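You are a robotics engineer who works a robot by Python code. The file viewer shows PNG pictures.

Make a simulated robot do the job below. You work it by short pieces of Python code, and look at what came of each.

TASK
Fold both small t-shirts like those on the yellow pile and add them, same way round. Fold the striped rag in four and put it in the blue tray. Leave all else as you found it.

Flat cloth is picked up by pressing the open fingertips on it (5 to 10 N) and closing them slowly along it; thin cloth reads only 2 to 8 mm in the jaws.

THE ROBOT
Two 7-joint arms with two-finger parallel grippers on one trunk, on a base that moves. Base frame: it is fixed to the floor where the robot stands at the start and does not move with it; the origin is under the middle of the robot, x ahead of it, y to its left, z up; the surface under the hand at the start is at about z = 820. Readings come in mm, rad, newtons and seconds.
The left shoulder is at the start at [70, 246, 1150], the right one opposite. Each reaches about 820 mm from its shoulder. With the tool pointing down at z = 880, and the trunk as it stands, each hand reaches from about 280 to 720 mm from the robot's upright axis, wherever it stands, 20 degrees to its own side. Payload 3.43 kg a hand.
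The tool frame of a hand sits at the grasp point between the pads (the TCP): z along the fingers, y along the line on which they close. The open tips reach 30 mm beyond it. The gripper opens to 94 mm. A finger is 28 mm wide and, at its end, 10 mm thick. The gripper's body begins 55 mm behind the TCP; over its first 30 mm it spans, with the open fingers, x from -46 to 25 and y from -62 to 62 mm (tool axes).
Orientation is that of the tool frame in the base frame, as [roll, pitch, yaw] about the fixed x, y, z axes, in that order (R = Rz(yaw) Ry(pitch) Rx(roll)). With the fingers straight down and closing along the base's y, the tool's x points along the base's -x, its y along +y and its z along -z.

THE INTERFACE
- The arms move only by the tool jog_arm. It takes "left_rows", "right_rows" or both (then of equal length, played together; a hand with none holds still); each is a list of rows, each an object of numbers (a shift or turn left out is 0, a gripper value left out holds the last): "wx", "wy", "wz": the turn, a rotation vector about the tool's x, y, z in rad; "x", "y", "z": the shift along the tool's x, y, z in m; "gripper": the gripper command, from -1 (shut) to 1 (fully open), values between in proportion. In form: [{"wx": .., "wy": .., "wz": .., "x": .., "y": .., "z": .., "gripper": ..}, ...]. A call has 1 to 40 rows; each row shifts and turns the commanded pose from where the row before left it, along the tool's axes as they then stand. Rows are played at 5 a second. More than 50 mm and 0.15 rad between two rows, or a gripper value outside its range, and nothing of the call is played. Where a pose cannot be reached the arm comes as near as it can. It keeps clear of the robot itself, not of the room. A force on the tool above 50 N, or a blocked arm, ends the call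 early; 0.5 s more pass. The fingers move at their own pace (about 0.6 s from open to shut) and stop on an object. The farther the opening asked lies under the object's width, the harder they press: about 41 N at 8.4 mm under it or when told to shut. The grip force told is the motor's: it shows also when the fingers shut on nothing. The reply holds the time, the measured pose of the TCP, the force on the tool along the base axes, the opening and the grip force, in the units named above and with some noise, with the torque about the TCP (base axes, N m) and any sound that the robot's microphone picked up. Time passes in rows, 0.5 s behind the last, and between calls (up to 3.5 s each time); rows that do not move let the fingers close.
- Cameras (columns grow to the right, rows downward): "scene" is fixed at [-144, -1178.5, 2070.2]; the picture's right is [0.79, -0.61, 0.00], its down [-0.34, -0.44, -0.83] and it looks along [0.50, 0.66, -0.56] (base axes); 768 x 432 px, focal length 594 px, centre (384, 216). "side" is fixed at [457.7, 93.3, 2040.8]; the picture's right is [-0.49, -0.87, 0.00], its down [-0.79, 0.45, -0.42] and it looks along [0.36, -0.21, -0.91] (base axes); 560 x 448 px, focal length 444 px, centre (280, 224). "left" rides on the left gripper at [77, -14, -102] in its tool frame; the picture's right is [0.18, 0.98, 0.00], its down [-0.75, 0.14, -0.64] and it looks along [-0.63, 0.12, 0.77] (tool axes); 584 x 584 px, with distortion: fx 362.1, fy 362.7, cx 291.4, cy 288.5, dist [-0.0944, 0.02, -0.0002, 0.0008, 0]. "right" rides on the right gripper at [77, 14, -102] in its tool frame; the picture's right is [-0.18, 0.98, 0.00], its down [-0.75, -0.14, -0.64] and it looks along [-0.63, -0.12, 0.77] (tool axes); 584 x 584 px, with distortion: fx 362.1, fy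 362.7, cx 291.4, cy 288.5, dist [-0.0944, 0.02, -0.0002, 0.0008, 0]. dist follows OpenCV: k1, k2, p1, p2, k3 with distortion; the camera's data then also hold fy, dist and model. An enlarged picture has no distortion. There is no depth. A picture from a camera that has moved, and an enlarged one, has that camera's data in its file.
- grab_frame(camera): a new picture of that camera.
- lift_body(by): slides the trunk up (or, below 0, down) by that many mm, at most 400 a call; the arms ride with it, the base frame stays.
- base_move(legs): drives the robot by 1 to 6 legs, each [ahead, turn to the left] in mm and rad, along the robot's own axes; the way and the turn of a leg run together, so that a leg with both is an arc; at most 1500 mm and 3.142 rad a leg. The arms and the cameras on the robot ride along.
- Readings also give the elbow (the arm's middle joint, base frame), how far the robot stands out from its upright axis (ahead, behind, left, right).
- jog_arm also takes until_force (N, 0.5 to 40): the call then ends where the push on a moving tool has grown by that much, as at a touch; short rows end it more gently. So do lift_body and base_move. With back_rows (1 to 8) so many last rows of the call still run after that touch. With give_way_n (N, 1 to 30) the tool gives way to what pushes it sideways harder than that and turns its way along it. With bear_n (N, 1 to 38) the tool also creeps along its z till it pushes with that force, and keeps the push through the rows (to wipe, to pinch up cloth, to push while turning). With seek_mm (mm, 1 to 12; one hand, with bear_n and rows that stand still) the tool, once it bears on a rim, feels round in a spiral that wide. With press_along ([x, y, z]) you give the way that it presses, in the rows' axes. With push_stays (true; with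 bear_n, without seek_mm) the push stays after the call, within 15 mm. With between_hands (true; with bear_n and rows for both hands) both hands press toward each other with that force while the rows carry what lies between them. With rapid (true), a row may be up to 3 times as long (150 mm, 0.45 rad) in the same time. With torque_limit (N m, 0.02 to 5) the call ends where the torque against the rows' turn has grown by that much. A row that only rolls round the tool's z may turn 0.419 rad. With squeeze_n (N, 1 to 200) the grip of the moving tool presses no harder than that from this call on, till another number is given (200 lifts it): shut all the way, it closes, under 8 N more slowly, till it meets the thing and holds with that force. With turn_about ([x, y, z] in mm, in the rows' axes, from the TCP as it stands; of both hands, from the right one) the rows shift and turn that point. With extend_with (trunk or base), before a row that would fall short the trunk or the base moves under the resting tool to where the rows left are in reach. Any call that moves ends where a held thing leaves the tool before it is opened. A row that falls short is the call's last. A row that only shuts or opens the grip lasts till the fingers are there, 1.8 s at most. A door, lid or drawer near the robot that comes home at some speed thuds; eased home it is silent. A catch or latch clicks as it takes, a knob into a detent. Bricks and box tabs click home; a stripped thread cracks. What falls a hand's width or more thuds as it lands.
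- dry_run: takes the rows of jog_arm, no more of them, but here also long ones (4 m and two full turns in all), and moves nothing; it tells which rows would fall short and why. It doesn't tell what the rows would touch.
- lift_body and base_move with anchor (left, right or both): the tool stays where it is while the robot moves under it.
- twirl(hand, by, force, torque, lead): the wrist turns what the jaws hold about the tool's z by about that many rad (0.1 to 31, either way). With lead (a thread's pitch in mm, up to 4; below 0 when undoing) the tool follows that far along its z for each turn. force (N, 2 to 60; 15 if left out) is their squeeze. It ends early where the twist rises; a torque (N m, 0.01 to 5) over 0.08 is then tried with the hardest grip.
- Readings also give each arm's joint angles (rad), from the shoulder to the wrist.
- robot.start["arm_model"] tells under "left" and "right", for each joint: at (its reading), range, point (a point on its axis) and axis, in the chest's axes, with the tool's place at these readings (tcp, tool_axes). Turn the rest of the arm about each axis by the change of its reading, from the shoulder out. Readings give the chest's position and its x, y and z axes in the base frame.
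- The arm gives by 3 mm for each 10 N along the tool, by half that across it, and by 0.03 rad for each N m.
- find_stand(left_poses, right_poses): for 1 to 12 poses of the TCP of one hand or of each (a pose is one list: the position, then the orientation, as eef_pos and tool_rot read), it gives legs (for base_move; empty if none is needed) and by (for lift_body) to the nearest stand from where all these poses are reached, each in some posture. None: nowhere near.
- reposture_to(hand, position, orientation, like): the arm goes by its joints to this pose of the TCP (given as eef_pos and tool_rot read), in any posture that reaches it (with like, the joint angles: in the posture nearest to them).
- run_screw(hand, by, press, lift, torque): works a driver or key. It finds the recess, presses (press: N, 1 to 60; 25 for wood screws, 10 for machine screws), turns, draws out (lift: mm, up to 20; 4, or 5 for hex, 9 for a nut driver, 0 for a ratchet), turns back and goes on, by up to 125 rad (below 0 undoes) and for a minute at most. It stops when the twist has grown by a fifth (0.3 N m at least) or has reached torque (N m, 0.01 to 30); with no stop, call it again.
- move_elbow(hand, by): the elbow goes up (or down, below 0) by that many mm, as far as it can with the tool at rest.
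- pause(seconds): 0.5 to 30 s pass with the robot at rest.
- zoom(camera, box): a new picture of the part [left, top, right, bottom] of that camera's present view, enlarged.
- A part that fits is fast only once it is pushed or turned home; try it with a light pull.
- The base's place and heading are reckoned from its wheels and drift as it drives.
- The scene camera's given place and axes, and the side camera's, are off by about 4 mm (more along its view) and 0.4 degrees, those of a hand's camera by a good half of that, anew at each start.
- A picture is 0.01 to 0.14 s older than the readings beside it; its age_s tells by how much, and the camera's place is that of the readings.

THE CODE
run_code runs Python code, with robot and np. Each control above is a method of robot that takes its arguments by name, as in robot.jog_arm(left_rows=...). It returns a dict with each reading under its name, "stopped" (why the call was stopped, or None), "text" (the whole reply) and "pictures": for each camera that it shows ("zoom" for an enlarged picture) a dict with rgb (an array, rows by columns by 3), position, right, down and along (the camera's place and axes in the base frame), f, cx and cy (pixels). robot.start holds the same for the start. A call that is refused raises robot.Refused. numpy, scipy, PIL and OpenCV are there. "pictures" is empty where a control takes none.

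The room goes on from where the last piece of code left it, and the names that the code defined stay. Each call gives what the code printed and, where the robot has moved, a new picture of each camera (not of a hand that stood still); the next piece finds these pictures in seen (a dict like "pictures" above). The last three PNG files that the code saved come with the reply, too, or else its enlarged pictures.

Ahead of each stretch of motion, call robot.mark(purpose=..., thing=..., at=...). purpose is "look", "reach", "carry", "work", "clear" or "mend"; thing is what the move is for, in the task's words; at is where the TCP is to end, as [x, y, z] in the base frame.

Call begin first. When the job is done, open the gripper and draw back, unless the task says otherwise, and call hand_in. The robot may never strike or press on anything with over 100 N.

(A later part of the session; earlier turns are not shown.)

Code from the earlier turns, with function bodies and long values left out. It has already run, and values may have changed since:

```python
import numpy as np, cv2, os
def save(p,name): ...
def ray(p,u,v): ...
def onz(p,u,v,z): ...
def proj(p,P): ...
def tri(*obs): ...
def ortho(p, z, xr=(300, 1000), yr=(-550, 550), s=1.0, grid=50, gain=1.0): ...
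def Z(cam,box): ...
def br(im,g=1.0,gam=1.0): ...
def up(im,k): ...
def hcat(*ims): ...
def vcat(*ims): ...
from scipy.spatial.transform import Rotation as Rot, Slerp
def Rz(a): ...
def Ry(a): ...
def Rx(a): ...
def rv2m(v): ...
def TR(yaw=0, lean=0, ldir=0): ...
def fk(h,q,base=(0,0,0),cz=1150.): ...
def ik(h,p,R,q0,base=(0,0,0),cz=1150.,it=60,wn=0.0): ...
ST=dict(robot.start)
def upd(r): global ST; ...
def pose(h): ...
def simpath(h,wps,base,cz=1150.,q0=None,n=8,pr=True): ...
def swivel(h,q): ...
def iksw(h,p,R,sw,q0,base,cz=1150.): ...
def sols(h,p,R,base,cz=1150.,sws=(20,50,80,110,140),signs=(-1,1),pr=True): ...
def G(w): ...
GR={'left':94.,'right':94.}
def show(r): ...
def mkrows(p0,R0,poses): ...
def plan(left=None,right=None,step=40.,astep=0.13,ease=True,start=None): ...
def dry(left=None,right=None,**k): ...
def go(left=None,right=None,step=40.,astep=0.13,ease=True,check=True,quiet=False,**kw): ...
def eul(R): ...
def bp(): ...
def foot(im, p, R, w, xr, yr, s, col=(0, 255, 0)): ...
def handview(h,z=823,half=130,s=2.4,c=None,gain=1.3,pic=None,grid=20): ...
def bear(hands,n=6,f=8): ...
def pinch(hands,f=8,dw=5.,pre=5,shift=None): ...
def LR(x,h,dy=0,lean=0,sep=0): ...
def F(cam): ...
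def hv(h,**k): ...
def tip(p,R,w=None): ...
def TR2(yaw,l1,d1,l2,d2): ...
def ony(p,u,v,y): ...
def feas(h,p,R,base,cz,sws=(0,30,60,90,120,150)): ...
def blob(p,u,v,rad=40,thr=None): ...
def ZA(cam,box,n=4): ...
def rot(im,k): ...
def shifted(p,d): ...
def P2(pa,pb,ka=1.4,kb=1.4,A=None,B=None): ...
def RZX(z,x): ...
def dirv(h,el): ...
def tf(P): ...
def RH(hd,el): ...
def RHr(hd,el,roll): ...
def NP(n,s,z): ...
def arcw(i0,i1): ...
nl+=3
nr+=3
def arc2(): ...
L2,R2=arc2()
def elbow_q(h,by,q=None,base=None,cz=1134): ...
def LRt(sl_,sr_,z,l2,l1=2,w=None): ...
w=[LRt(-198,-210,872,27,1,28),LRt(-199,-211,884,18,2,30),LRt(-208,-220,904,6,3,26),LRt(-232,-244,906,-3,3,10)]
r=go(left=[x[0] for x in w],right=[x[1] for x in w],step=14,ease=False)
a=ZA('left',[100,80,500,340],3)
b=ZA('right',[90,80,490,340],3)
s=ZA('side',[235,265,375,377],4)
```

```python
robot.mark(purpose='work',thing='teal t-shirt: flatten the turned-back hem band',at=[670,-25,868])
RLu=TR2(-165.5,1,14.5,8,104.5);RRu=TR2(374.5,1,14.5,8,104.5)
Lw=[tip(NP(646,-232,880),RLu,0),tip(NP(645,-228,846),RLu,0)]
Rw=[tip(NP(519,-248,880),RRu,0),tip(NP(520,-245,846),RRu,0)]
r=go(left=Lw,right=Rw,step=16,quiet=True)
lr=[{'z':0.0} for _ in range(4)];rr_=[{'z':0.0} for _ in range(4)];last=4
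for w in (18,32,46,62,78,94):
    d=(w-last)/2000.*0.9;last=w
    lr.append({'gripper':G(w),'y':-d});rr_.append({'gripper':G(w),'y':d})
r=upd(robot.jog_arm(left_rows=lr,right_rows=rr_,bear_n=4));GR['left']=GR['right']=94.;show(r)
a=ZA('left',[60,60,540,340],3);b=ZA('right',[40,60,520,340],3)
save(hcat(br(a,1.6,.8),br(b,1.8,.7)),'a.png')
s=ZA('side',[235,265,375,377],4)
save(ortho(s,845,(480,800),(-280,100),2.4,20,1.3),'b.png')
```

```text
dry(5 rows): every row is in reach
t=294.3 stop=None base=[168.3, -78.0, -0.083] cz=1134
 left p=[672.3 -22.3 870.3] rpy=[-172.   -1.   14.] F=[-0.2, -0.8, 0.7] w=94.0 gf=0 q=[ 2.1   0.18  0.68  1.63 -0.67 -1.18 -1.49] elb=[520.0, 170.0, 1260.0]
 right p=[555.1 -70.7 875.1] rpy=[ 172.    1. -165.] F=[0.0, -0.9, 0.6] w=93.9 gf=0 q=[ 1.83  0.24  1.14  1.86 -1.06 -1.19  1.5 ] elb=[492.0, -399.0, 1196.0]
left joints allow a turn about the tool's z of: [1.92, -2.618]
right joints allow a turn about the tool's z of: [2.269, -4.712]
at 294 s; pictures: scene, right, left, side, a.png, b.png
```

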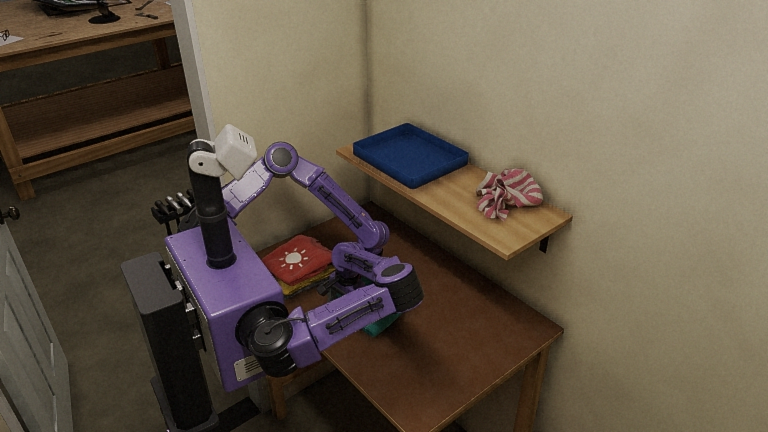

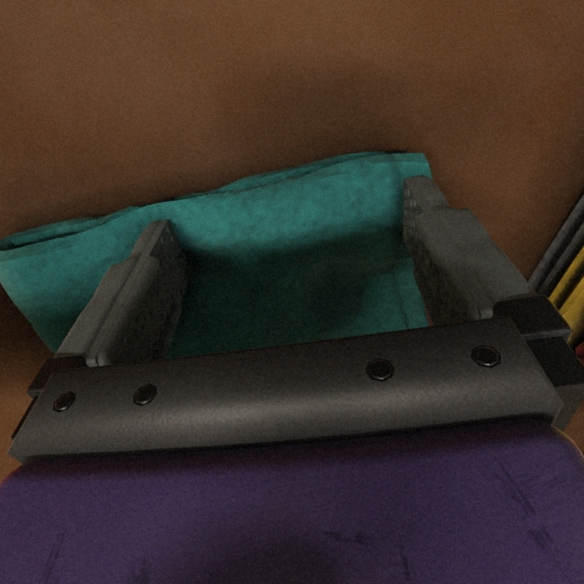

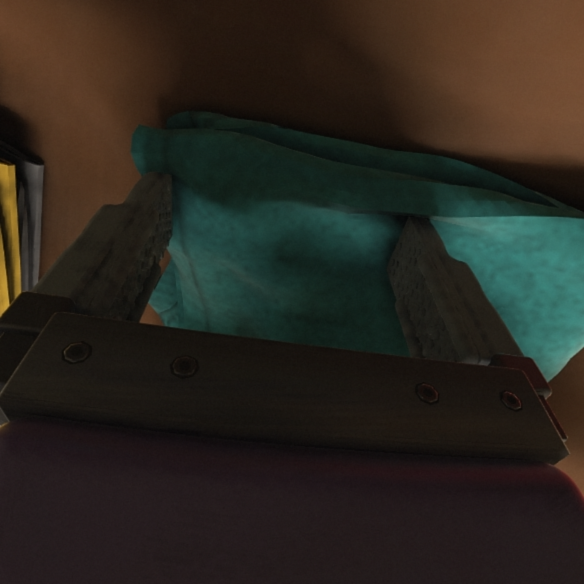

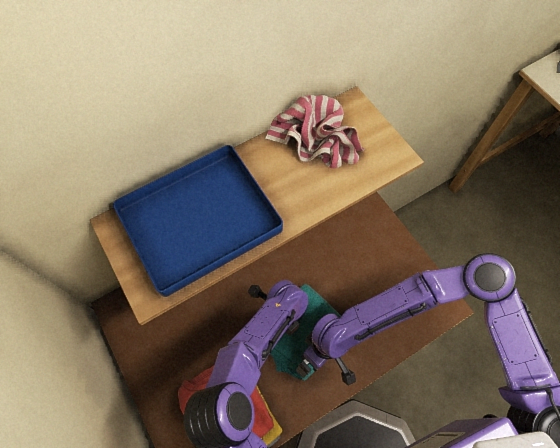

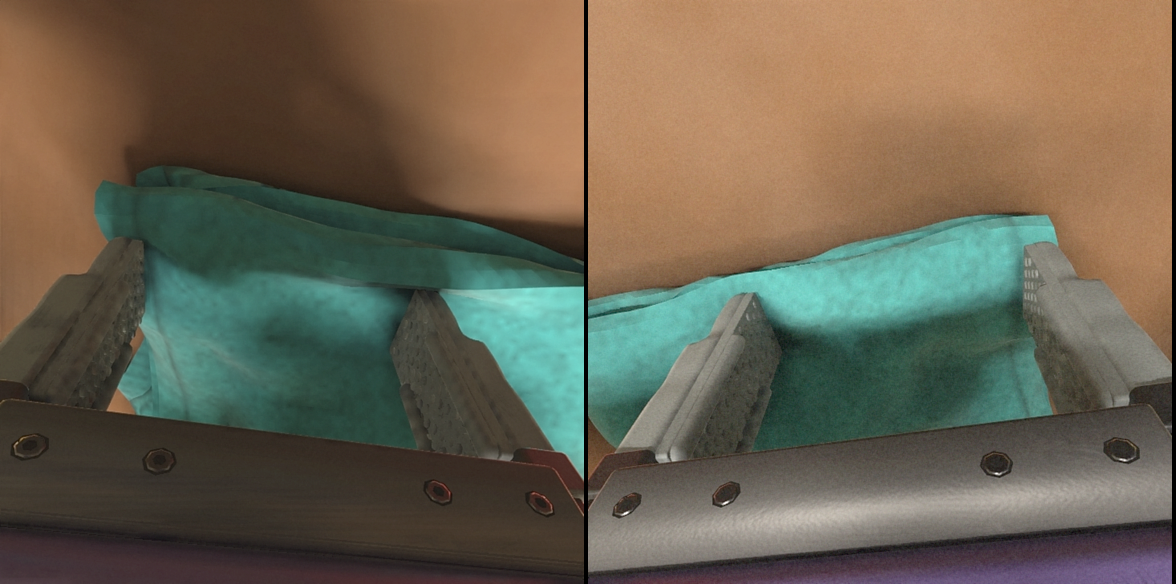

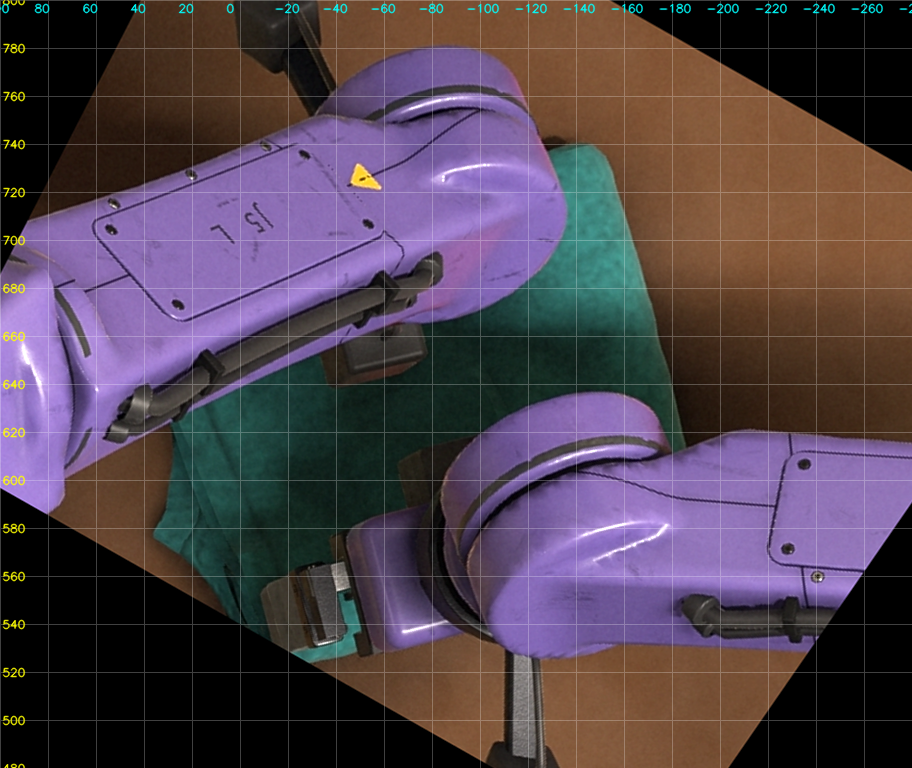

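```python
robot.mark(purpose='reach',thing='folded teal t-shirt, to slide its fold over the table edge',at=[627,-68,868])
r=upd(robot.lift_body(by=124,anchor='left'));show(r)
pr=F('right');save(ortho(pr,838,(480,800),(-260,100),2.4,20,1.6),'a.png')
for Y in (452,272):
    Rw=[((545,-85,975),TR(374.5+(Y-374.5)*0.2),80),((470,-150,905),TR(374.5+(Y-374.5)*0.7,15,2),60),((400,-130,864),TR(Y,42,2),60),((358,-130,836),TR(Y,58,2),60),((372,-131,846),TR(Y,58,2)),((399,-131,846),TR(Y,58,2)),((445,-132,875),TR(Y,54,2)),((520,-140,945),TR(Y,36,2)),((550,-150,1090),TR(Y,5,2))]
    print(Y,dry(right=Rw))
    q=simpath('right',[x[:2] for x in Rw],bp(),1258,n=6)
    b4=(bp()[0],bp()[1],0.53)
    Y2=Y+181
    Rw2=[tip((560,110,1068),TR(Y+78,5,3)),tip((610,160,1088),TR(Y+133,8,3)),tip((680,195,1092),TR(Y2,15,3)),tip((635,192,1038),TR(Y2,26,3)),tip((575,189,990),TR(Y2,42,3)),tip((525,186,937),TR(Y2,56,3)),tip((497,185,905),TR(Y2,64,3)),tip((444,183,918),TR(Y2,52,3))]
    simpath('right',[x[:2] for x in Rw2],b4,1258,q0=q,n=8)
```

```text
t=296.9 stop=None base=[168.3, -78.0, -0.083] cz=1258
 left p=[672.2 -22.9 869.5] rpy=[-172.   -1.   14.] F=[-0.7, 0.2, 0.1] w=94.0 gf=0 q=[ 1.81  0.08  0.59  1.45 -0.85 -0.98 -1.5 ] elb=[545.0, 140.0, 1302.0]
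 right p=[555.4 -71.5 997.7] rpy=[ 172.    1. -165.] F=[-0.1, -0.4, 0.2] w=93.9 gf=0 q=[ 1.82  0.24  1.14  1.86 -1.06 -1.19  1.5 ] elb=[492.0, -400.0, 1317.0]
dry(26 rows): every row is in reach
452 True
right [545. -85. 975.] q [ 1.81  0.19  1.1   1.87 -1.09 -1.3   1.35] err 0/0.00 worst 0 elbow [ 498. -382. 1313.] wrist [ 545.  -85. 1165.]
right [ 470. -150.  905.] q [ 1.75  0.27  0.85  2.27 -1.84 -1.25  1.26] err 0/0.00 worst 0 elbow [ 495. -409. 1291.] wrist [ 421. -152. 1089.]
right [ 400. -130.  864.] q [ 1.51 -0.25  0.62  2.25 -1.98 -1.97  1.84] err 0/0.00 worst 0 elbow [ 498. -263. 1219.] wrist [ 273. -134. 1005.]
right [ 358. -130.  836.] q [ 1.15 -0.38  0.43  2.05 -1.65 -2.7   2.41] err 0/0.00 worst 0 elbow [ 457. -231. 1126.] wrist [ 197. -136.  937.]
right [ 372. -131.  846.] q [ 1.21 -0.35  0.46  2.09 -1.7  -2.65  2.35] err 0/0.00 worst 0 elbow [ 467. -238. 1139.] wrist [ 211. -137.  947.]
right [ 399. -131.  846.] q [ 1.28 -0.32  0.48  2.09 -1.84 -2.49  2.2 ] err 0/0.00 worst 0 elbow [ 477. -247. 1155.] wrist [ 238. -137.  947.]
right [ 445. -132.  875.] q [ 1.51 -0.24  0.58  2.19 -1.99 -2.16  1.93] err 0/0.00 worst 0 elbow [ 499. -269. 1215.] wrist [ 291. -137.  987.]
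right [ 520. -140.  945.] q [ 1.92  0.11  0.79  2.31 -2.02 -1.4   1.21] err 0/0.00 worst 0 elbow [ 495. -362. 1339.] wrist [ 408. -144. 1099.]
right [ 550. -150. 1090.] q [ 2.23  0.42  1.05  2.1  -0.86 -1.29  0.13] err 0/0.00 worst 0 elbow [ 436. -442. 1414.] wrist [ 533. -151. 1279.]
right [ 557.4  109.9 1097.9] q [ 2.06  0.41  1.18  1.91 -0.83 -1.53 -0.61] err 0/0.00 worst 0 elbow [ 614. -206. 1378.] wrist [ 541.  109. 1287.]
right [ 605.8  159.8 1117.7] q [ 1.87  0.32  1.36  1.62 -0.87 -1.78 -1.58] err 0/0.00 worst 0 elbow [ 621. -173. 1337.] wrist [ 579.  158. 1306.]
right [ 672.2  194.6 1121. ] q [ 1.72  0.23  1.5   1.35 -1.06 -1.92 -2.5 ] err 0/0.00 worst 0 elbow [ 619. -144. 1300.] wrist [ 623.  192. 1304.]
right [ 621.9  191.3 1065. ] q [ 1.71  0.2   1.37  1.59 -1.29 -1.85 -2.23] err 0/0.00 worst 0 elbow [ 616. -135. 1291.] wrist [ 539.  187. 1236.]
right [ 555.   187.9 1012.3] q [ 1.72 -0.01  1.16  1.71 -1.43 -1.95 -1.8 ] err 0/0.00 worst 0 elbow [ 586.  -83. 1288.] wrist [ 428.  181. 1153.]
right [500.2 184.7 953.8] q [ 1.65 -0.32  0.95  1.62 -1.41 -2.11 -1.44] err 0/0.00 worst 0 elbow [ 526.  -21. 1261.] wrist [ 343.  176. 1060.]
right [470.1 183.6 918.2] q [ 1.39 -0.4   0.9   1.47 -1.42 -2.44 -1.23] err 0/0.00 worst 0 elbow [ 501.  -13. 1194.] wrist [ 300.  175. 1001.]
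right [420.4 181.8 936.5] q [ 1.42 -0.38  1.05  1.58 -1.33 -2.4  -1.25] err 0/0.00 worst 0 elbow [ 506.  -13. 1204.] wrist [ 271.  174. 1053.]
dry(28 rows): right hand would fall short: row 14, 15, 16, 17, 18, 24, 25, 26, 27, 28 (row 14: joint 5, 7 at its end (1 is at the shoulder); short by 3.0 mm and 0.017 rad; another posture of the arm reaches the last pose; with extend_with the robot looks for a place from which the rows are in reach)
272 False
right [545. -85. 975.] q [ 1.9   0.14  1.02  1.87 -1.04 -1.19  1.93] err 0/0.00 worst 0 elbow [ 495. -369. 1337.] wrist [ 545.  -85. 1165.]
right [ 470. -150.  905.] q [ 0.36  0.53  1.97  2.27 -2.05 -2.22  3.  ] err 0/0.00 worst 0 elbow [ 310. -460. 1015.] wrist [ 421. -152. 1089.]
right [ 400. -130.  864.] q [-0.18  0.55  2.01  2.34 -2.86 -1.71  3.  ] err 11/0.36 worst 11 elbow [ 174. -454.  999.] wrist [ 318. -153. 1035.]
right [ 358. -130.  836.] q [-0.16  0.66  1.9   2.33 -2.86 -1.53  3.  ] err 23/0.72 worst 23 elbow [ 175. -481. 1013.] wrist [ 287. -165. 1014.]
right [ 372. -131.  846.] q [-0.13  0.65  1.91  2.35 -2.86 -1.55  3.  ] err 21/0.69 worst 22 elbow [ 181. -480. 1012.] wrist [ 295. -165. 1021.]
right [ 399. -131.  846.] q [-0.09  0.63  1.93  2.32 -2.86 -1.54  3.  ] err 20/0.64 worst 21 elbow [ 192. -477. 1008.] wrist [ 313. -164. 1018.]
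right [ 445. -132.  875.] q [-0.03  0.58  1.98  2.32 -2.86 -1.62  3.  ] err 14/0.46 worst 19 elbow [ 210. -466. 1001.] wrist [ 343. -159. 1036.]
right [ 520. -140.  945.] q [-0.04  0.3   2.22  2.31 -2.81 -1.97  2.99] err 0/0.00 worst 11 elbow [ 220. -392.  974.] wrist [ 408. -144. 1099.]
right [ 550. -150. 1090.] q [-0.08 -0.4   2.57  2.22 -2.54 -2.86  2.82] err 76/0.21 worst 76 elbow [ 231. -202.  997.] wrist [ 493. -151. 1201.]
right [ 557.4  109.9 1097.9] q [ 0.11 -0.4   2.57  2.04 -2.48 -2.86  2.14] err 69/0.26 worst 69 elbow [ 333. -118. 1002.] wrist [ 487.   97. 1209.]
right [ 605.8  159.8 1117.7] q [ 1.18  0.2   2.14  1.62 -0.85 -2.85  2.17] err 0/0.00 worst 76 elbow [ 605. -144. 1163.] wrist [ 579.  158. 1306.]
right [ 672.2  194.6 1121. ] q [ 1.11 -0.    2.35  1.35 -1.31 -2.85  1.  ] err 0/0.00 worst 0 elbow [ 574. -101. 1148.] wrist [ 623.  192. 1304.]
right [ 621.9  191.3 1065. ] q [ 0.91  0.01  2.21  1.59 -1.63 -2.78  1.03] err 0/0.00 worst 0 elbow [ 549. -117. 1093.] wrist [ 539.  187. 1236.]
right [ 555.   187.9 1012.3] q [ 0.8   0.02  1.92  1.71 -1.93 -2.76  1.2 ] err 0/0.00 worst 0 elbow [ 527. -127. 1063.] wrist [ 428.  181. 1153.]
right [500.2 184.7 953.8] q [ 0.73 -0.05  1.64  1.62 -2.17 -2.77  1.4 ] err 0/0.00 worst 0 elbow [ 498. -121. 1044.] wrist [ 343.  176. 1060.]
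right [470.1 183.6 918.2] q [ 0.67 -0.12  1.5   1.47 -2.28 -2.78  1.51] err 0/0.00 worst 0 elbow [ 471. -112. 1034.] wrist [ 300.  175. 1001.]
right [420.4 181.8 936.5] q [ 0.45 -0.18  1.69  1.58 -2.34 -2.85  1.4 ] err 0/0.00 worst 0 elbow [ 421. -123. 1008.] wrist [ 271.  174. 1053.]
at 297 s; pictures: scene, right, side, a.png
```

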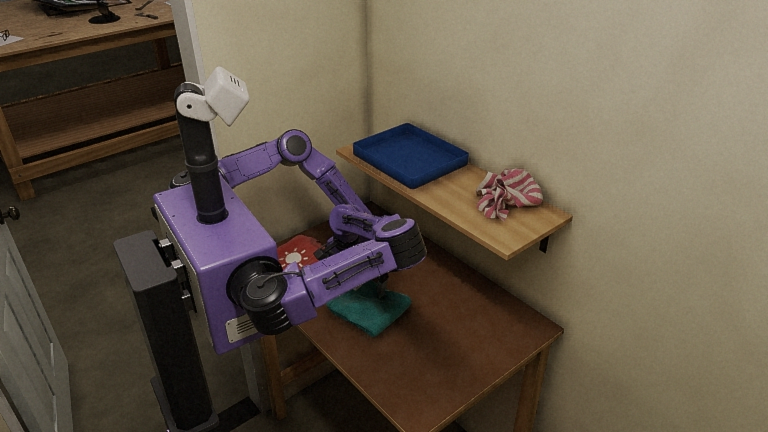

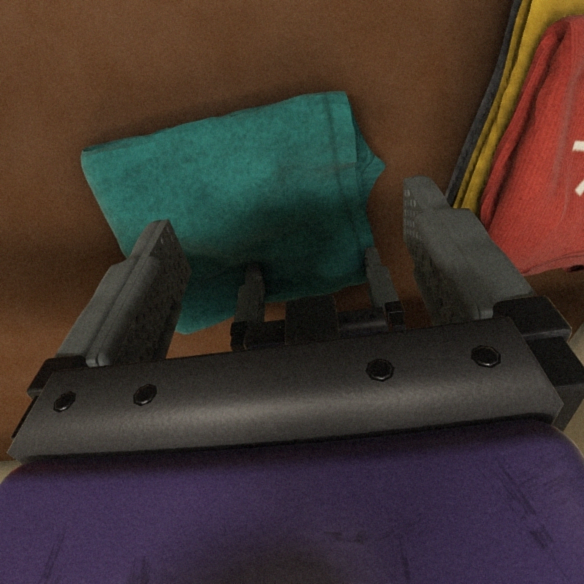

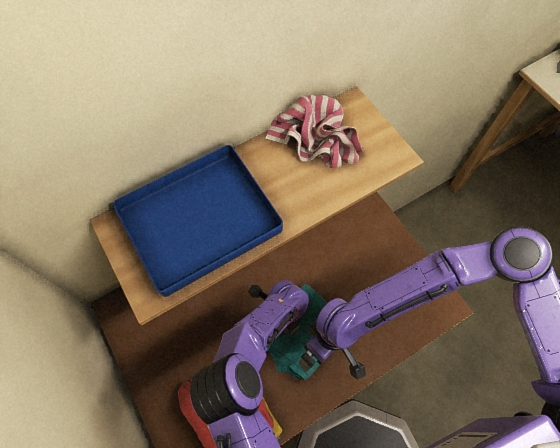

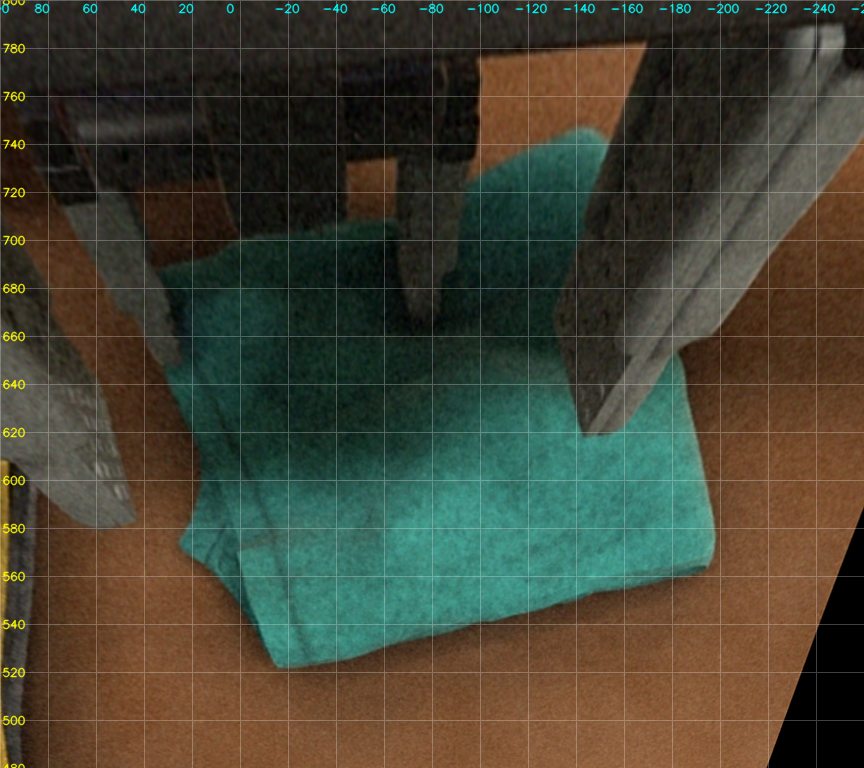

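```python
Lw=[((671,-26,898),TR2(-163,0,0,3,104.5),94),((655,-45,908),TR(-135),94),((636,-64,906),TR(-100),94),((625,-75,895),TR(-75.5),94)]
Rw=[((535,-95,985),TR(395),80),((470,-150,905),TR(429,15,2),60),((400,-130,864),TR(452,42,2),60),((358,-130,836),TR(452,58,2),60)]
r=go(left=Lw,right=Rw,step=42,astep=0.14)
zs=ZA('side',[240,260,380,400],3);save(hcat(ortho(zs,838,(480,790),(-230,80),2.2,20,1.4),hv('left',z=842,gain=1.5)),'a.png')
```

```text
dry(16 rows): every row is in reach
t=300.6 stop=None base=[168.3, -78.0, -0.083] cz=1258
 left p=[625.5 -75.5 895.4] rpy=[180.   0. 105.] F=[0.9, 0.5, -0.2] w=94.0 gf=0 q=[ 2.08 -0.22  0.39  1.65 -0.41 -0.56 -0.2 ] elb=[509.0, 61.0, 1370.0]
 right p=[ 357.4 -129.6  837.6] rpy=[-122.    0.  -88.] F=[0.8, -0.6, 1.6] w=59.9 gf=0 q=[ 1.08 -0.23  0.5   2.05 -1.74 -2.79  2.33] elb=[454.0, -273.0, 1104.0]
left joints allow a turn about the tool's z of: [3.491, -0.873]
right joints allow a turn about the tool's z of: [1.571, -0.873]
at 301 s; pictures: scene, right, left, side, a.png
```

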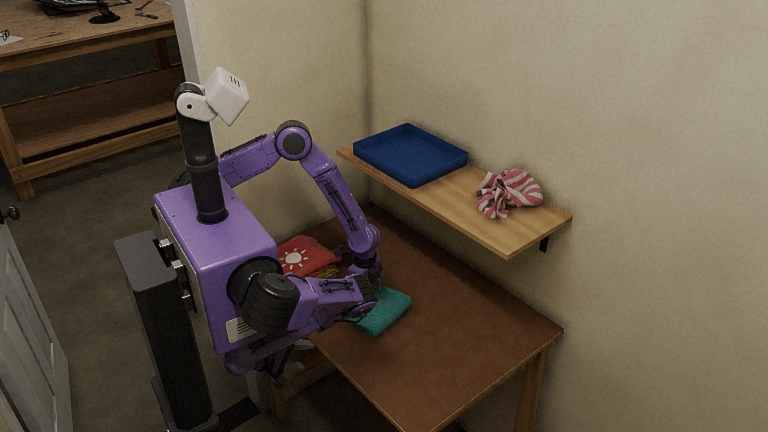

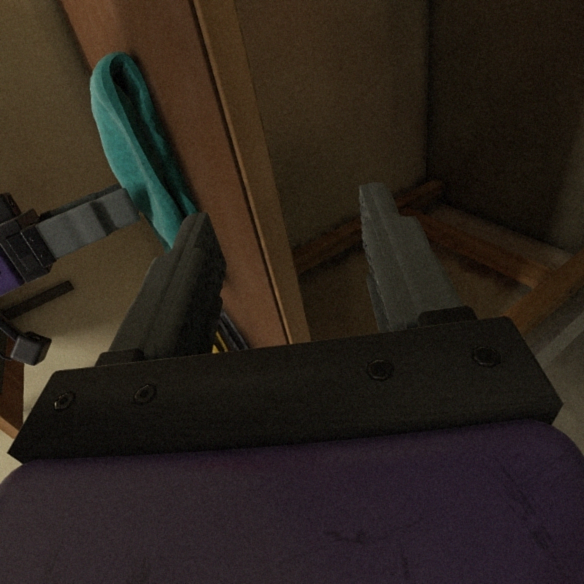

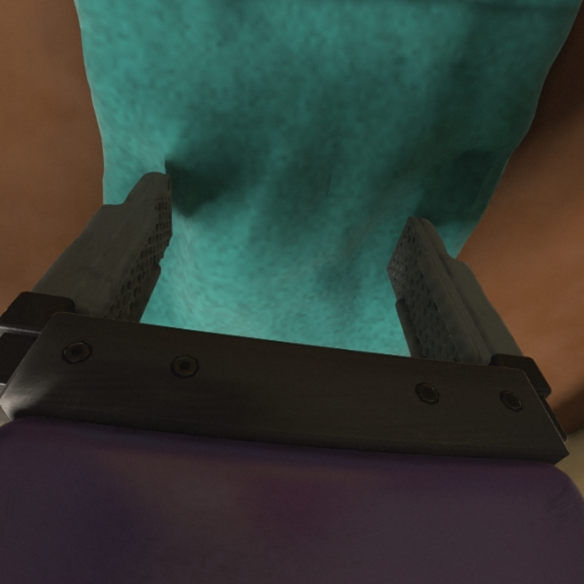

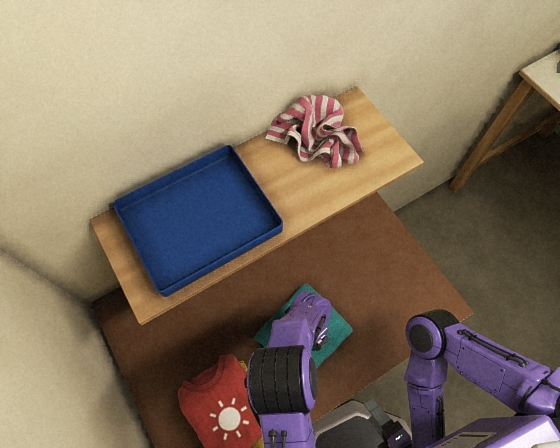

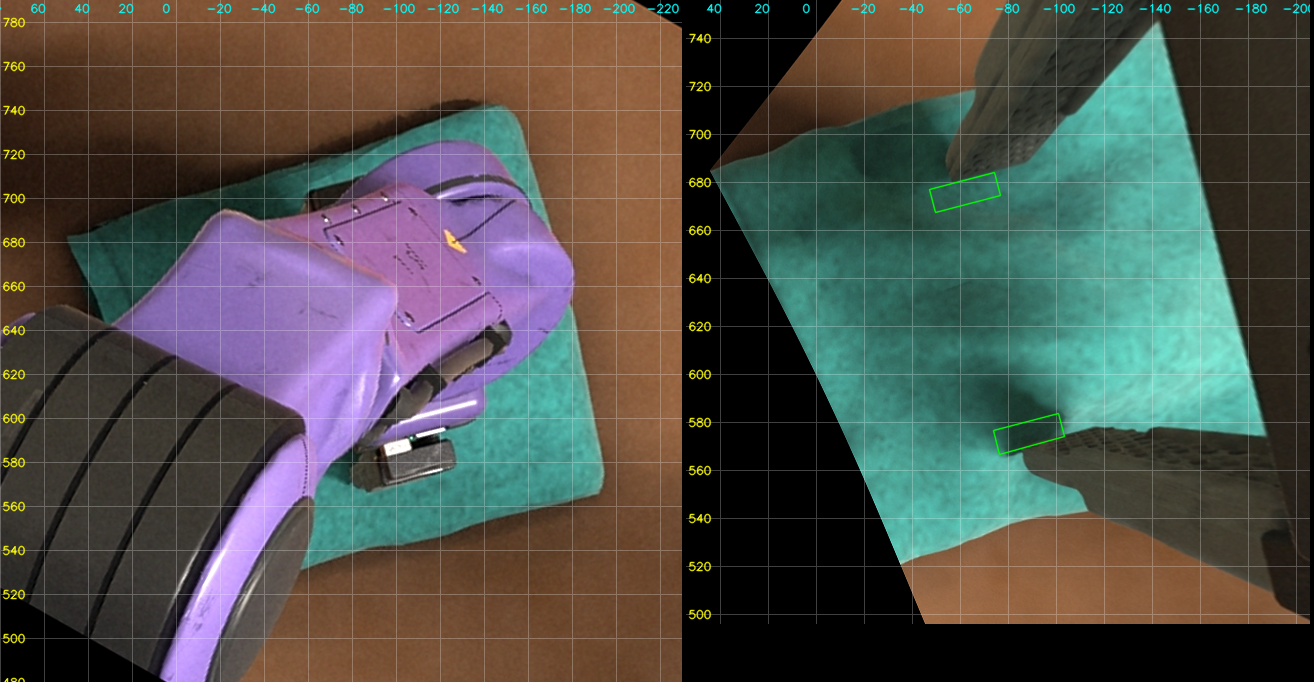

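```python
zc=866
path=lambda zc:[((600,-105,zc),TR(-105)),((555,-123,zc),TR(-148)),((494,-126,zc),TR(-178))]
ok=dry(left=[((625,-75,872),TR(-75.5))]+path(zc))
if ok:
    r=go(left=[((625,-75,872),TR(-75.5))],step=16,quiet=True)
    r=bear(['left'],5,6);show(r);zc=pose('left')[0][2]
    robot.mark(purpose='work',thing='folded teal t-shirt: slide its fold over the table edge',at=[494,-126,float(zc)])
    r=go(left=path(zc),step=20,bear_n=6)
    a=Z('right',[120,100,420,400]);b=Z('left',[60,60,520,340])
    save(hcat(br(a,1.8,.7),br(b,1.4,.8)),'a.png')
    zs=ZA('side',[290,330,430,448],3);save(ortho(zs,838,(360,660),(-280,20),2.4,20,1.4),'b.png')
```

```text
dry(16 rows): every row is in reach
dry(2 rows): every row is in reach
t=303.0 stop=None base=[168.3, -78.0, -0.083] cz=1258
 left p=[624.4 -74.5 863.1] rpy=[-180.    0.  104.] F=[0.2, 0.4, 1.5] w=94.0 gf=0 q=[ 1.98 -0.24  0.36  1.59 -0.43 -0.52 -0.23] elb=[517.0, 56.0, 1344.0]
 right p=[ 357.3 -129.6  837.8] rpy=[-122.   -0.  -88.] F=[0.7, -0.9, 1.9] w=59.9 gf=0 q=[ 1.08 -0.23  0.5   2.05 -1.74 -2.79  2.33] elb=[455.0, -273.0, 1104.0]
left joints allow a turn about the tool's z of: [3.316, -0.873]
dry(15 rows): every row is in reach
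t=306.6 stop=None base=[168.3, -78.0, -0.083] cz=1258
 left p=[ 494.5 -126.5  859.8] rpy=[-180.   -0.    2.] F=[1.9, 0.3, 5.2] w=93.9 gf=0 q=[ 2.   -0.32  0.6   1.85 -1.09 -0.52 -1.16] elb=[503.0, 29.0, 1347.0]
 right p=[ 357.2 -129.7  837.9] rpy=[-122.   -0.  -88.] F=[0.7, -0.4, 1.8] w=59.9 gf=0 q=[ 1.08 -0.23  0.5   2.05 -1.74 -2.79  2.33] elb=[455.0, -273.0, 1104.0]
left joints allow a turn about the tool's z of: [2.094, -0.175]
at 307 s; pictures: scene, left, side, a.png, b.png
```

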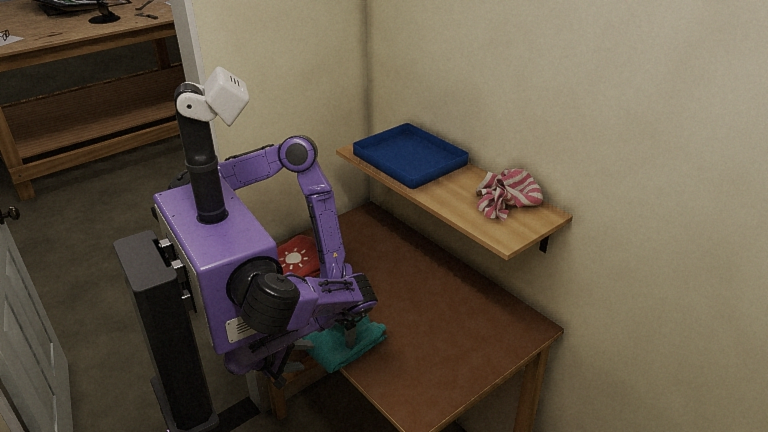

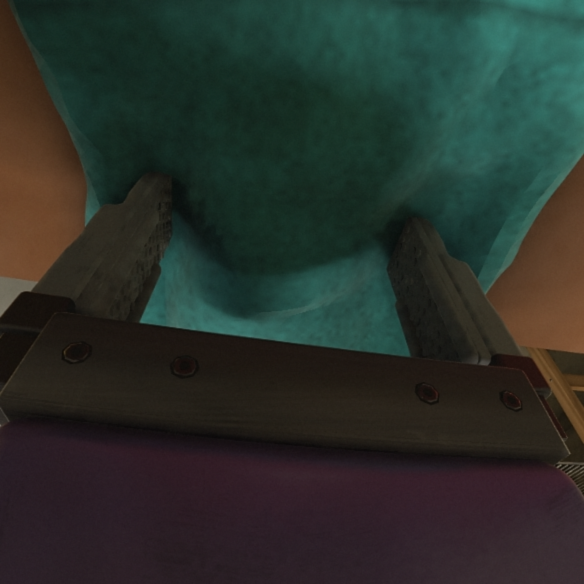

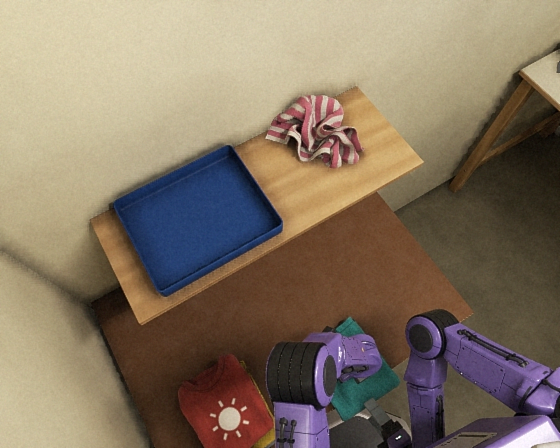

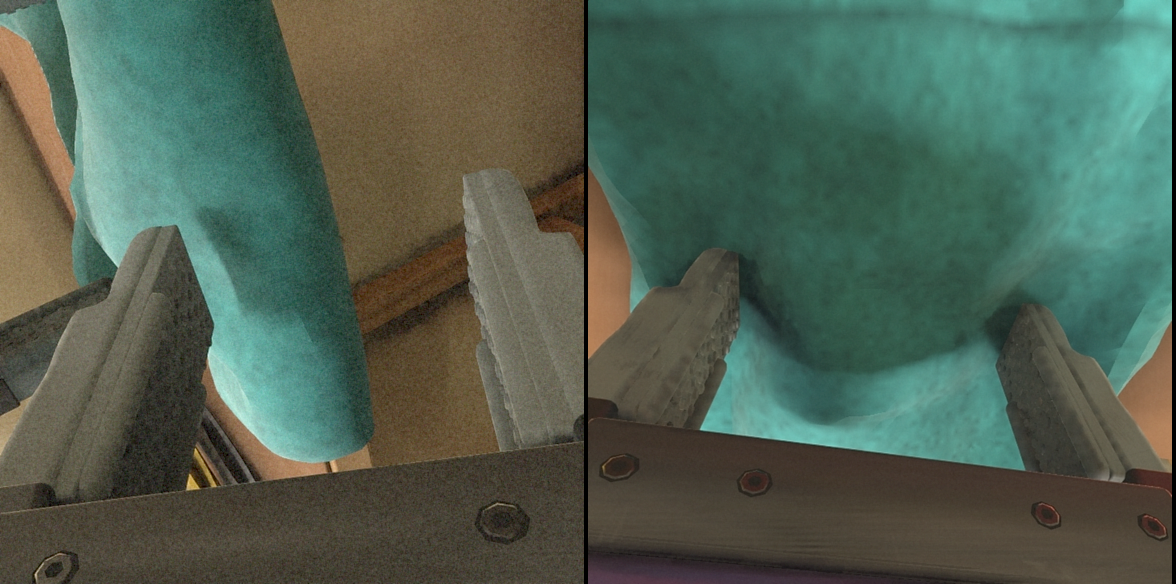

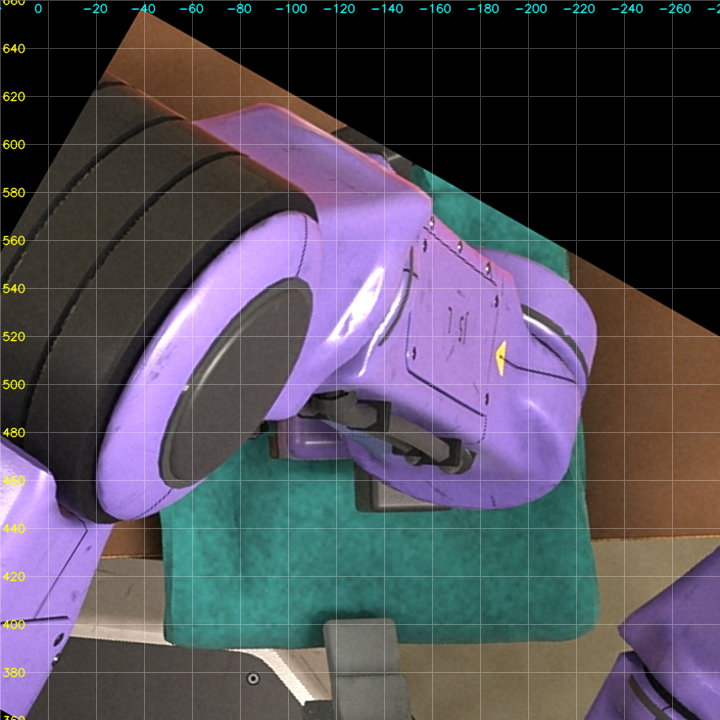

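```python
robot.mark(purpose='reach',thing='folded teal t-shirt, at the middle of its fold',at=[399,-138,846])
r=go(right=[((370,-138,846),TR(92,58,2)),((399,-138,846),)],step=15,ease=False,quiet=True)
r=upd(robot.jog_arm(right_rows=[{'gripper':G(30)},{'gripper':-1},{'z':0.0}]));GR['right']=0.;show(r)
a=Z('right',[120,100,420,400]);save(br(a,1.8,.7),'a.png')
```

```text
dry(4 rows): every row is in reach
t=310.5 stop=None base=[168.3, -78.0, -0.083] cz=1258
 left p=[ 494.4 -126.5  859.7] rpy=[-180.    0.    2.] F=[1.1, -0.3, 4.5] w=93.9 gf=0 q=[ 1.99 -0.32  0.6   1.84 -1.08 -0.53 -1.17] elb=[504.1, 30.0, 1346.0]
 right p=[ 398.4 -137.4  846. ] rpy=[-122.    0.  -87.] F=[0.5, -0.1, 2.2] w=7.6 gf=25 q=[ 1.25 -0.24  0.5   2.1  -1.91 -2.51  2.15] elb=[476.0, -272.0, 1145.0]
right joints allow a turn about the tool's z of: [1.745, -0.698]
at 311 s; pictures: scene, right, side, a.png
```

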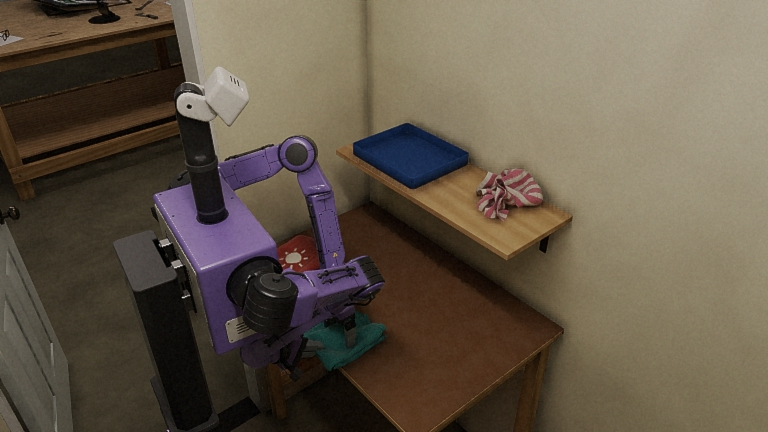

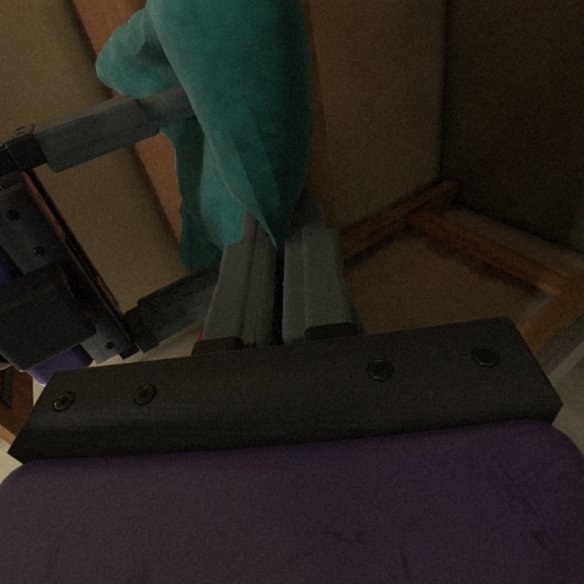

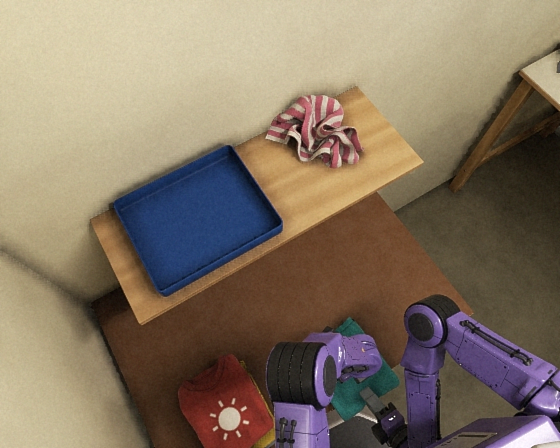

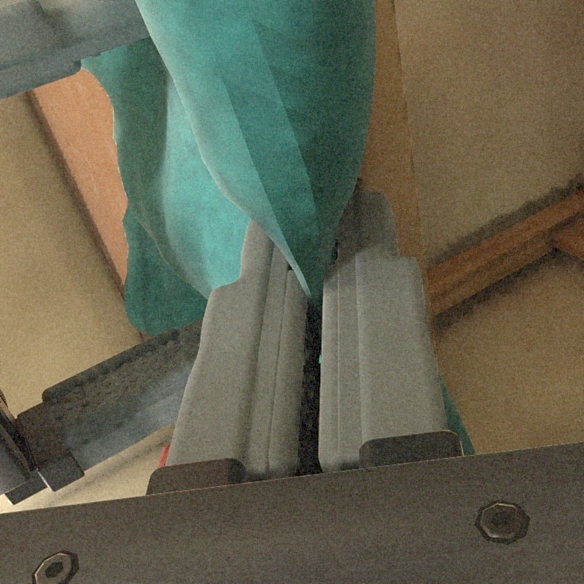

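```python
robot.mark(purpose='carry',thing='folded teal t-shirt, to the yellow pile',at=[470,184,918])
Lw=[((505,-118,935),TR(-170)),((532,-78,1120),TR(-132)),((562,-52,1260),TR(-107)),((587,-35,1330),TR(-97)),((599,-28,1370),TR(-92))]
Rw=[(None,),(None,),((445,-138,875),TR(92,54,2)),((520,-143,945),TR(92,36,2)),((550,-150,1120),TR(92,5,2))]
simpath('left',[x[:2] for x in Lw],bp(),1257,n=3)
r=go(left=Lw,right=Rw,step=[45,48,48,30,30])
c=Z('scene',[290,200,450,340]);save(br(c,1.4,.8),'a.png')
for h in ('left','right'):
    e=np.array(ST[h+'_elbow']);print(h,np.hypot(*(e[:2]-np.array(bp()[:2]))))
```

```text
left [ 505. -118.  935.] q [ 2.18 -0.17  0.72  1.97 -0.91 -0.65 -1.14] err 0/0.00 worst 0 elbow [ 496.   74. 1400.] wrist [ 505. -118. 1125.]
left [ 532.  -78. 1120.] q [ 2.63  0.17  0.82  2.09 -0.34 -1.05 -0.81] err 0/0.00 worst 0 elbow [ 419.  175. 1500.] wrist [ 532.  -78. 1310.]
left [ 562.  -52. 1260.] q [ 2.88  0.24  0.76  1.88  0.06 -1.49 -0.51] err 0/0.00 worst 0 elbow [ 357.  202. 1528.] wrist [ 562.  -52. 1450.]
left [ 587.  -35. 1330.] q [ 2.93  0.22  0.7   1.67  0.23 -1.74 -0.36] err 0/0.00 worst 0 elbow [ 345.  198. 1532.] wrist [ 587.  -35. 1520.]
left [ 599.  -28. 1370.] q [ 2.93  0.18  0.67  1.52  0.34 -1.9  -0.27] err 0/0.00 worst 0 elbow [ 344.  189. 1534.] wrist [ 599.  -28. 1560.]
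dry(21 rows): every row is in reach
t=315.6 stop=None base=[168.3, -78.0, -0.083] cz=1258
 left p=[ 598.2  -26.3 1368.2] rpy=[180.   0.  88.] F=[-0.2, 0.5, -1.6] w=94.0 gf=0 q=[ 2.77  0.36  0.92  1.54  0.15 -2.   -0.04] elb=[382.0, 228.0, 1511.0]
 right p=[ 549.9 -150.5 1121. ] rpy=[-175.   -0.  -89.] F=[-0.6, -0.1, -0.2] w=7.2 gf=23 q=[ 2.21  0.45  1.15  2.08 -0.78 -1.43  0.17] elb=[431.0, -454.0, 1409.9]
left joints allow a turn about the tool's z of: [4.014, -3.316]
right joints allow a turn about the tool's z of: [3.84, -4.014]
left 373.23409544145346
right 458.6799428795639
at 316 s; pictures: scene, right, left, side, a.png
```

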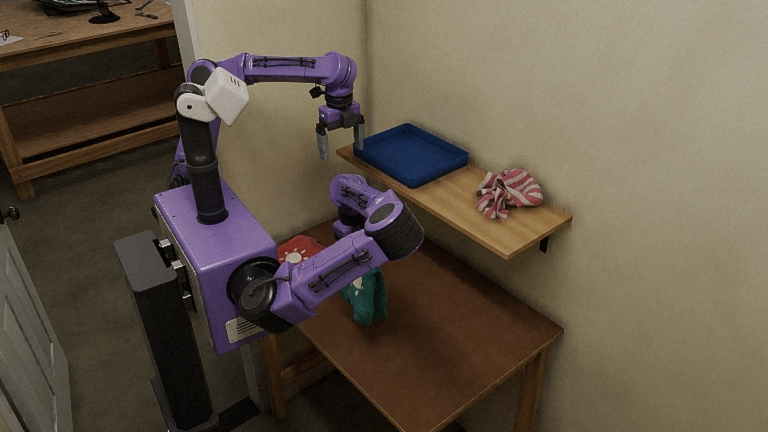

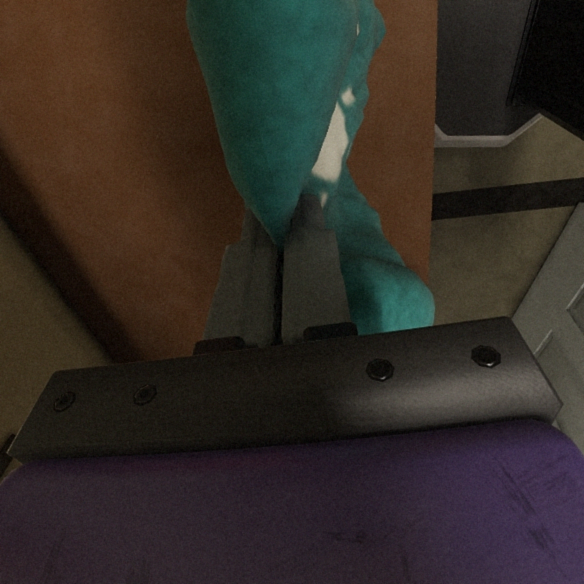

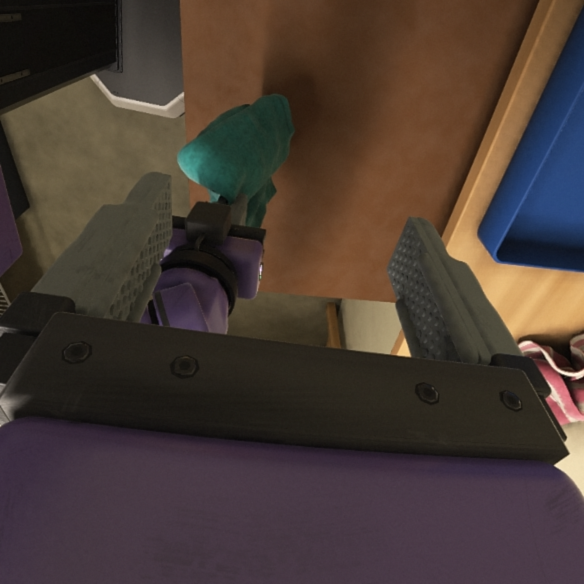

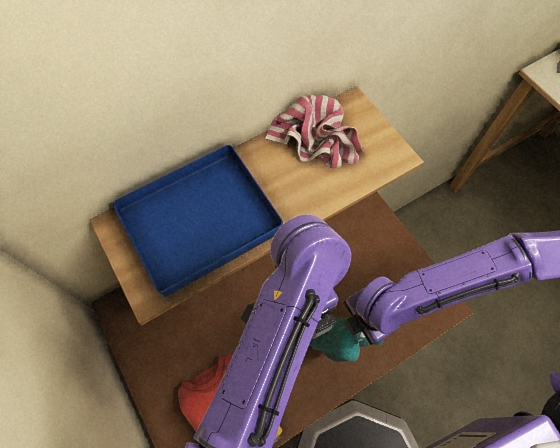

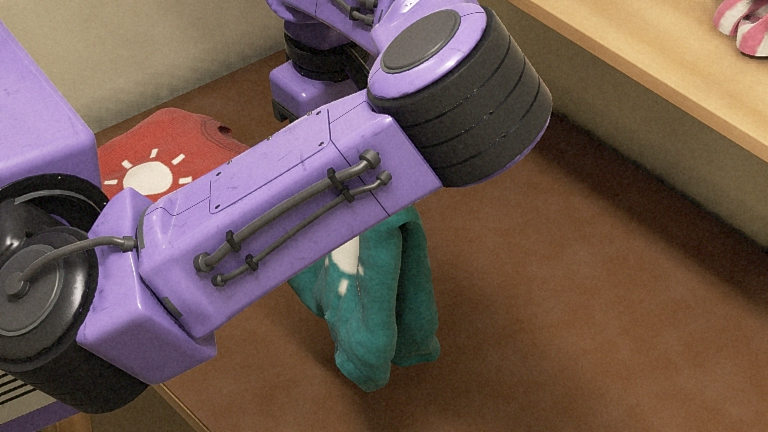

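```python
pr=F('right');pl=F('left')
for uv in [(370,390),(415,366),(437,355)]:
    print([ony(c,*uv,y).round() for y in (-170,-200,-230)])
a=ZA('left',[150,70,330,250],3);save(hcat(br(a,1.6,.8),br(ZA('right',[130,0,480,350],3),1.8,.7)),'a.png')
```

```text
[array([ 565., -170.,  852.]), array([ 544., -200.,  888.]), array([ 523., -230.,  924.])]
[array([ 618., -170.,  851.]), array([ 595., -200.,  888.]), array([ 572., -230.,  924.])]
[array([ 644., -170.,  850.]), array([ 621., -200.,  887.]), array([ 597., -230.,  923.])]
at 317 s; pictures: a.png
```

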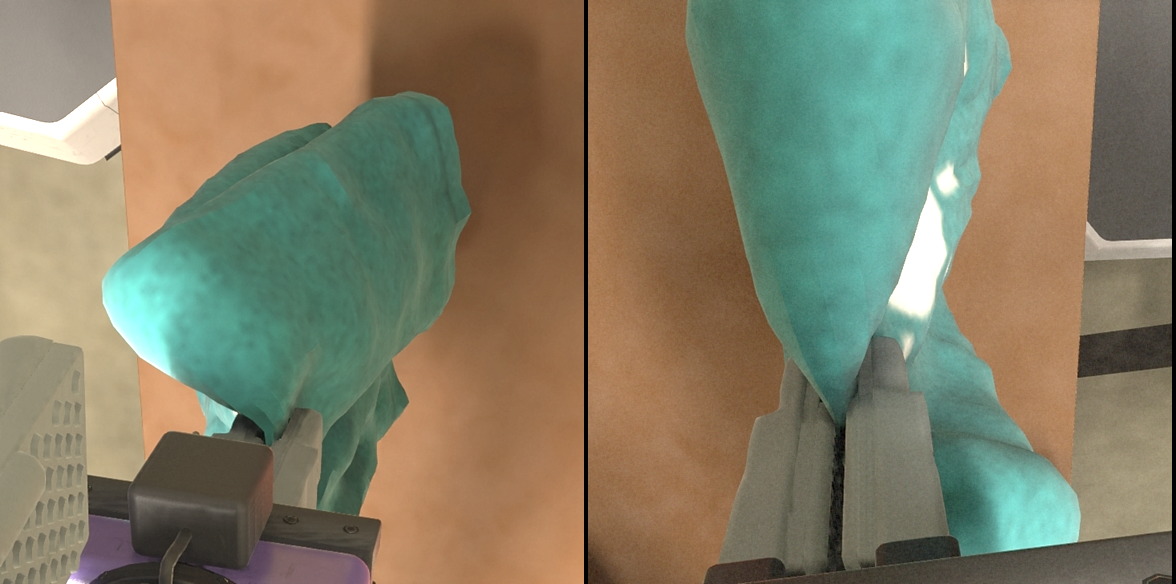

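```python
r=go(right=[((556,-140,1150),TR(135,5,-30))],step=30,astep=0.13,quiet=True)
r=upd(robot.base_move(legs=[[0,0.61]]));show(r)
pl=F('left');pr=F('right')
save(hcat(ortho(pl,875,(400,800),(-50,400),1.6,20,1.2),ortho(pr,875,(400,800),(-50,400),1.6,20,1.5)),'a.png')
c=Z('scene',[270,200,410,320]);save(br(c,1.4,.8),'b.png')
```

```text
dry(7 rows): every row is in reach
t=321.3 stop=None base=[169.8, -83.2, 0.545] cz=1258
 left p=[ 483.   216.3 1368.2] rpy=[-180.    0.  124.] F=[-0.8, -0.1, -0.6] w=94.0 gf=0 q=[ 2.77  0.36  0.92  1.55  0.15 -2.   -0.04] elb=[158.0, 295.0, 1512.0]
 right p=[ 516.3  100.2 1148.9] rpy=[-178.   -5.   -9.] F=[0.0, -0.5, 0.1] w=7.0 gf=23 q=[ 2.11  0.44  1.32  1.99 -0.71 -1.68 -0.47] elb=[609.0, -214.0, 1392.0]
at 322 s; pictures: scene, right, left, side, a.png, b.png
```

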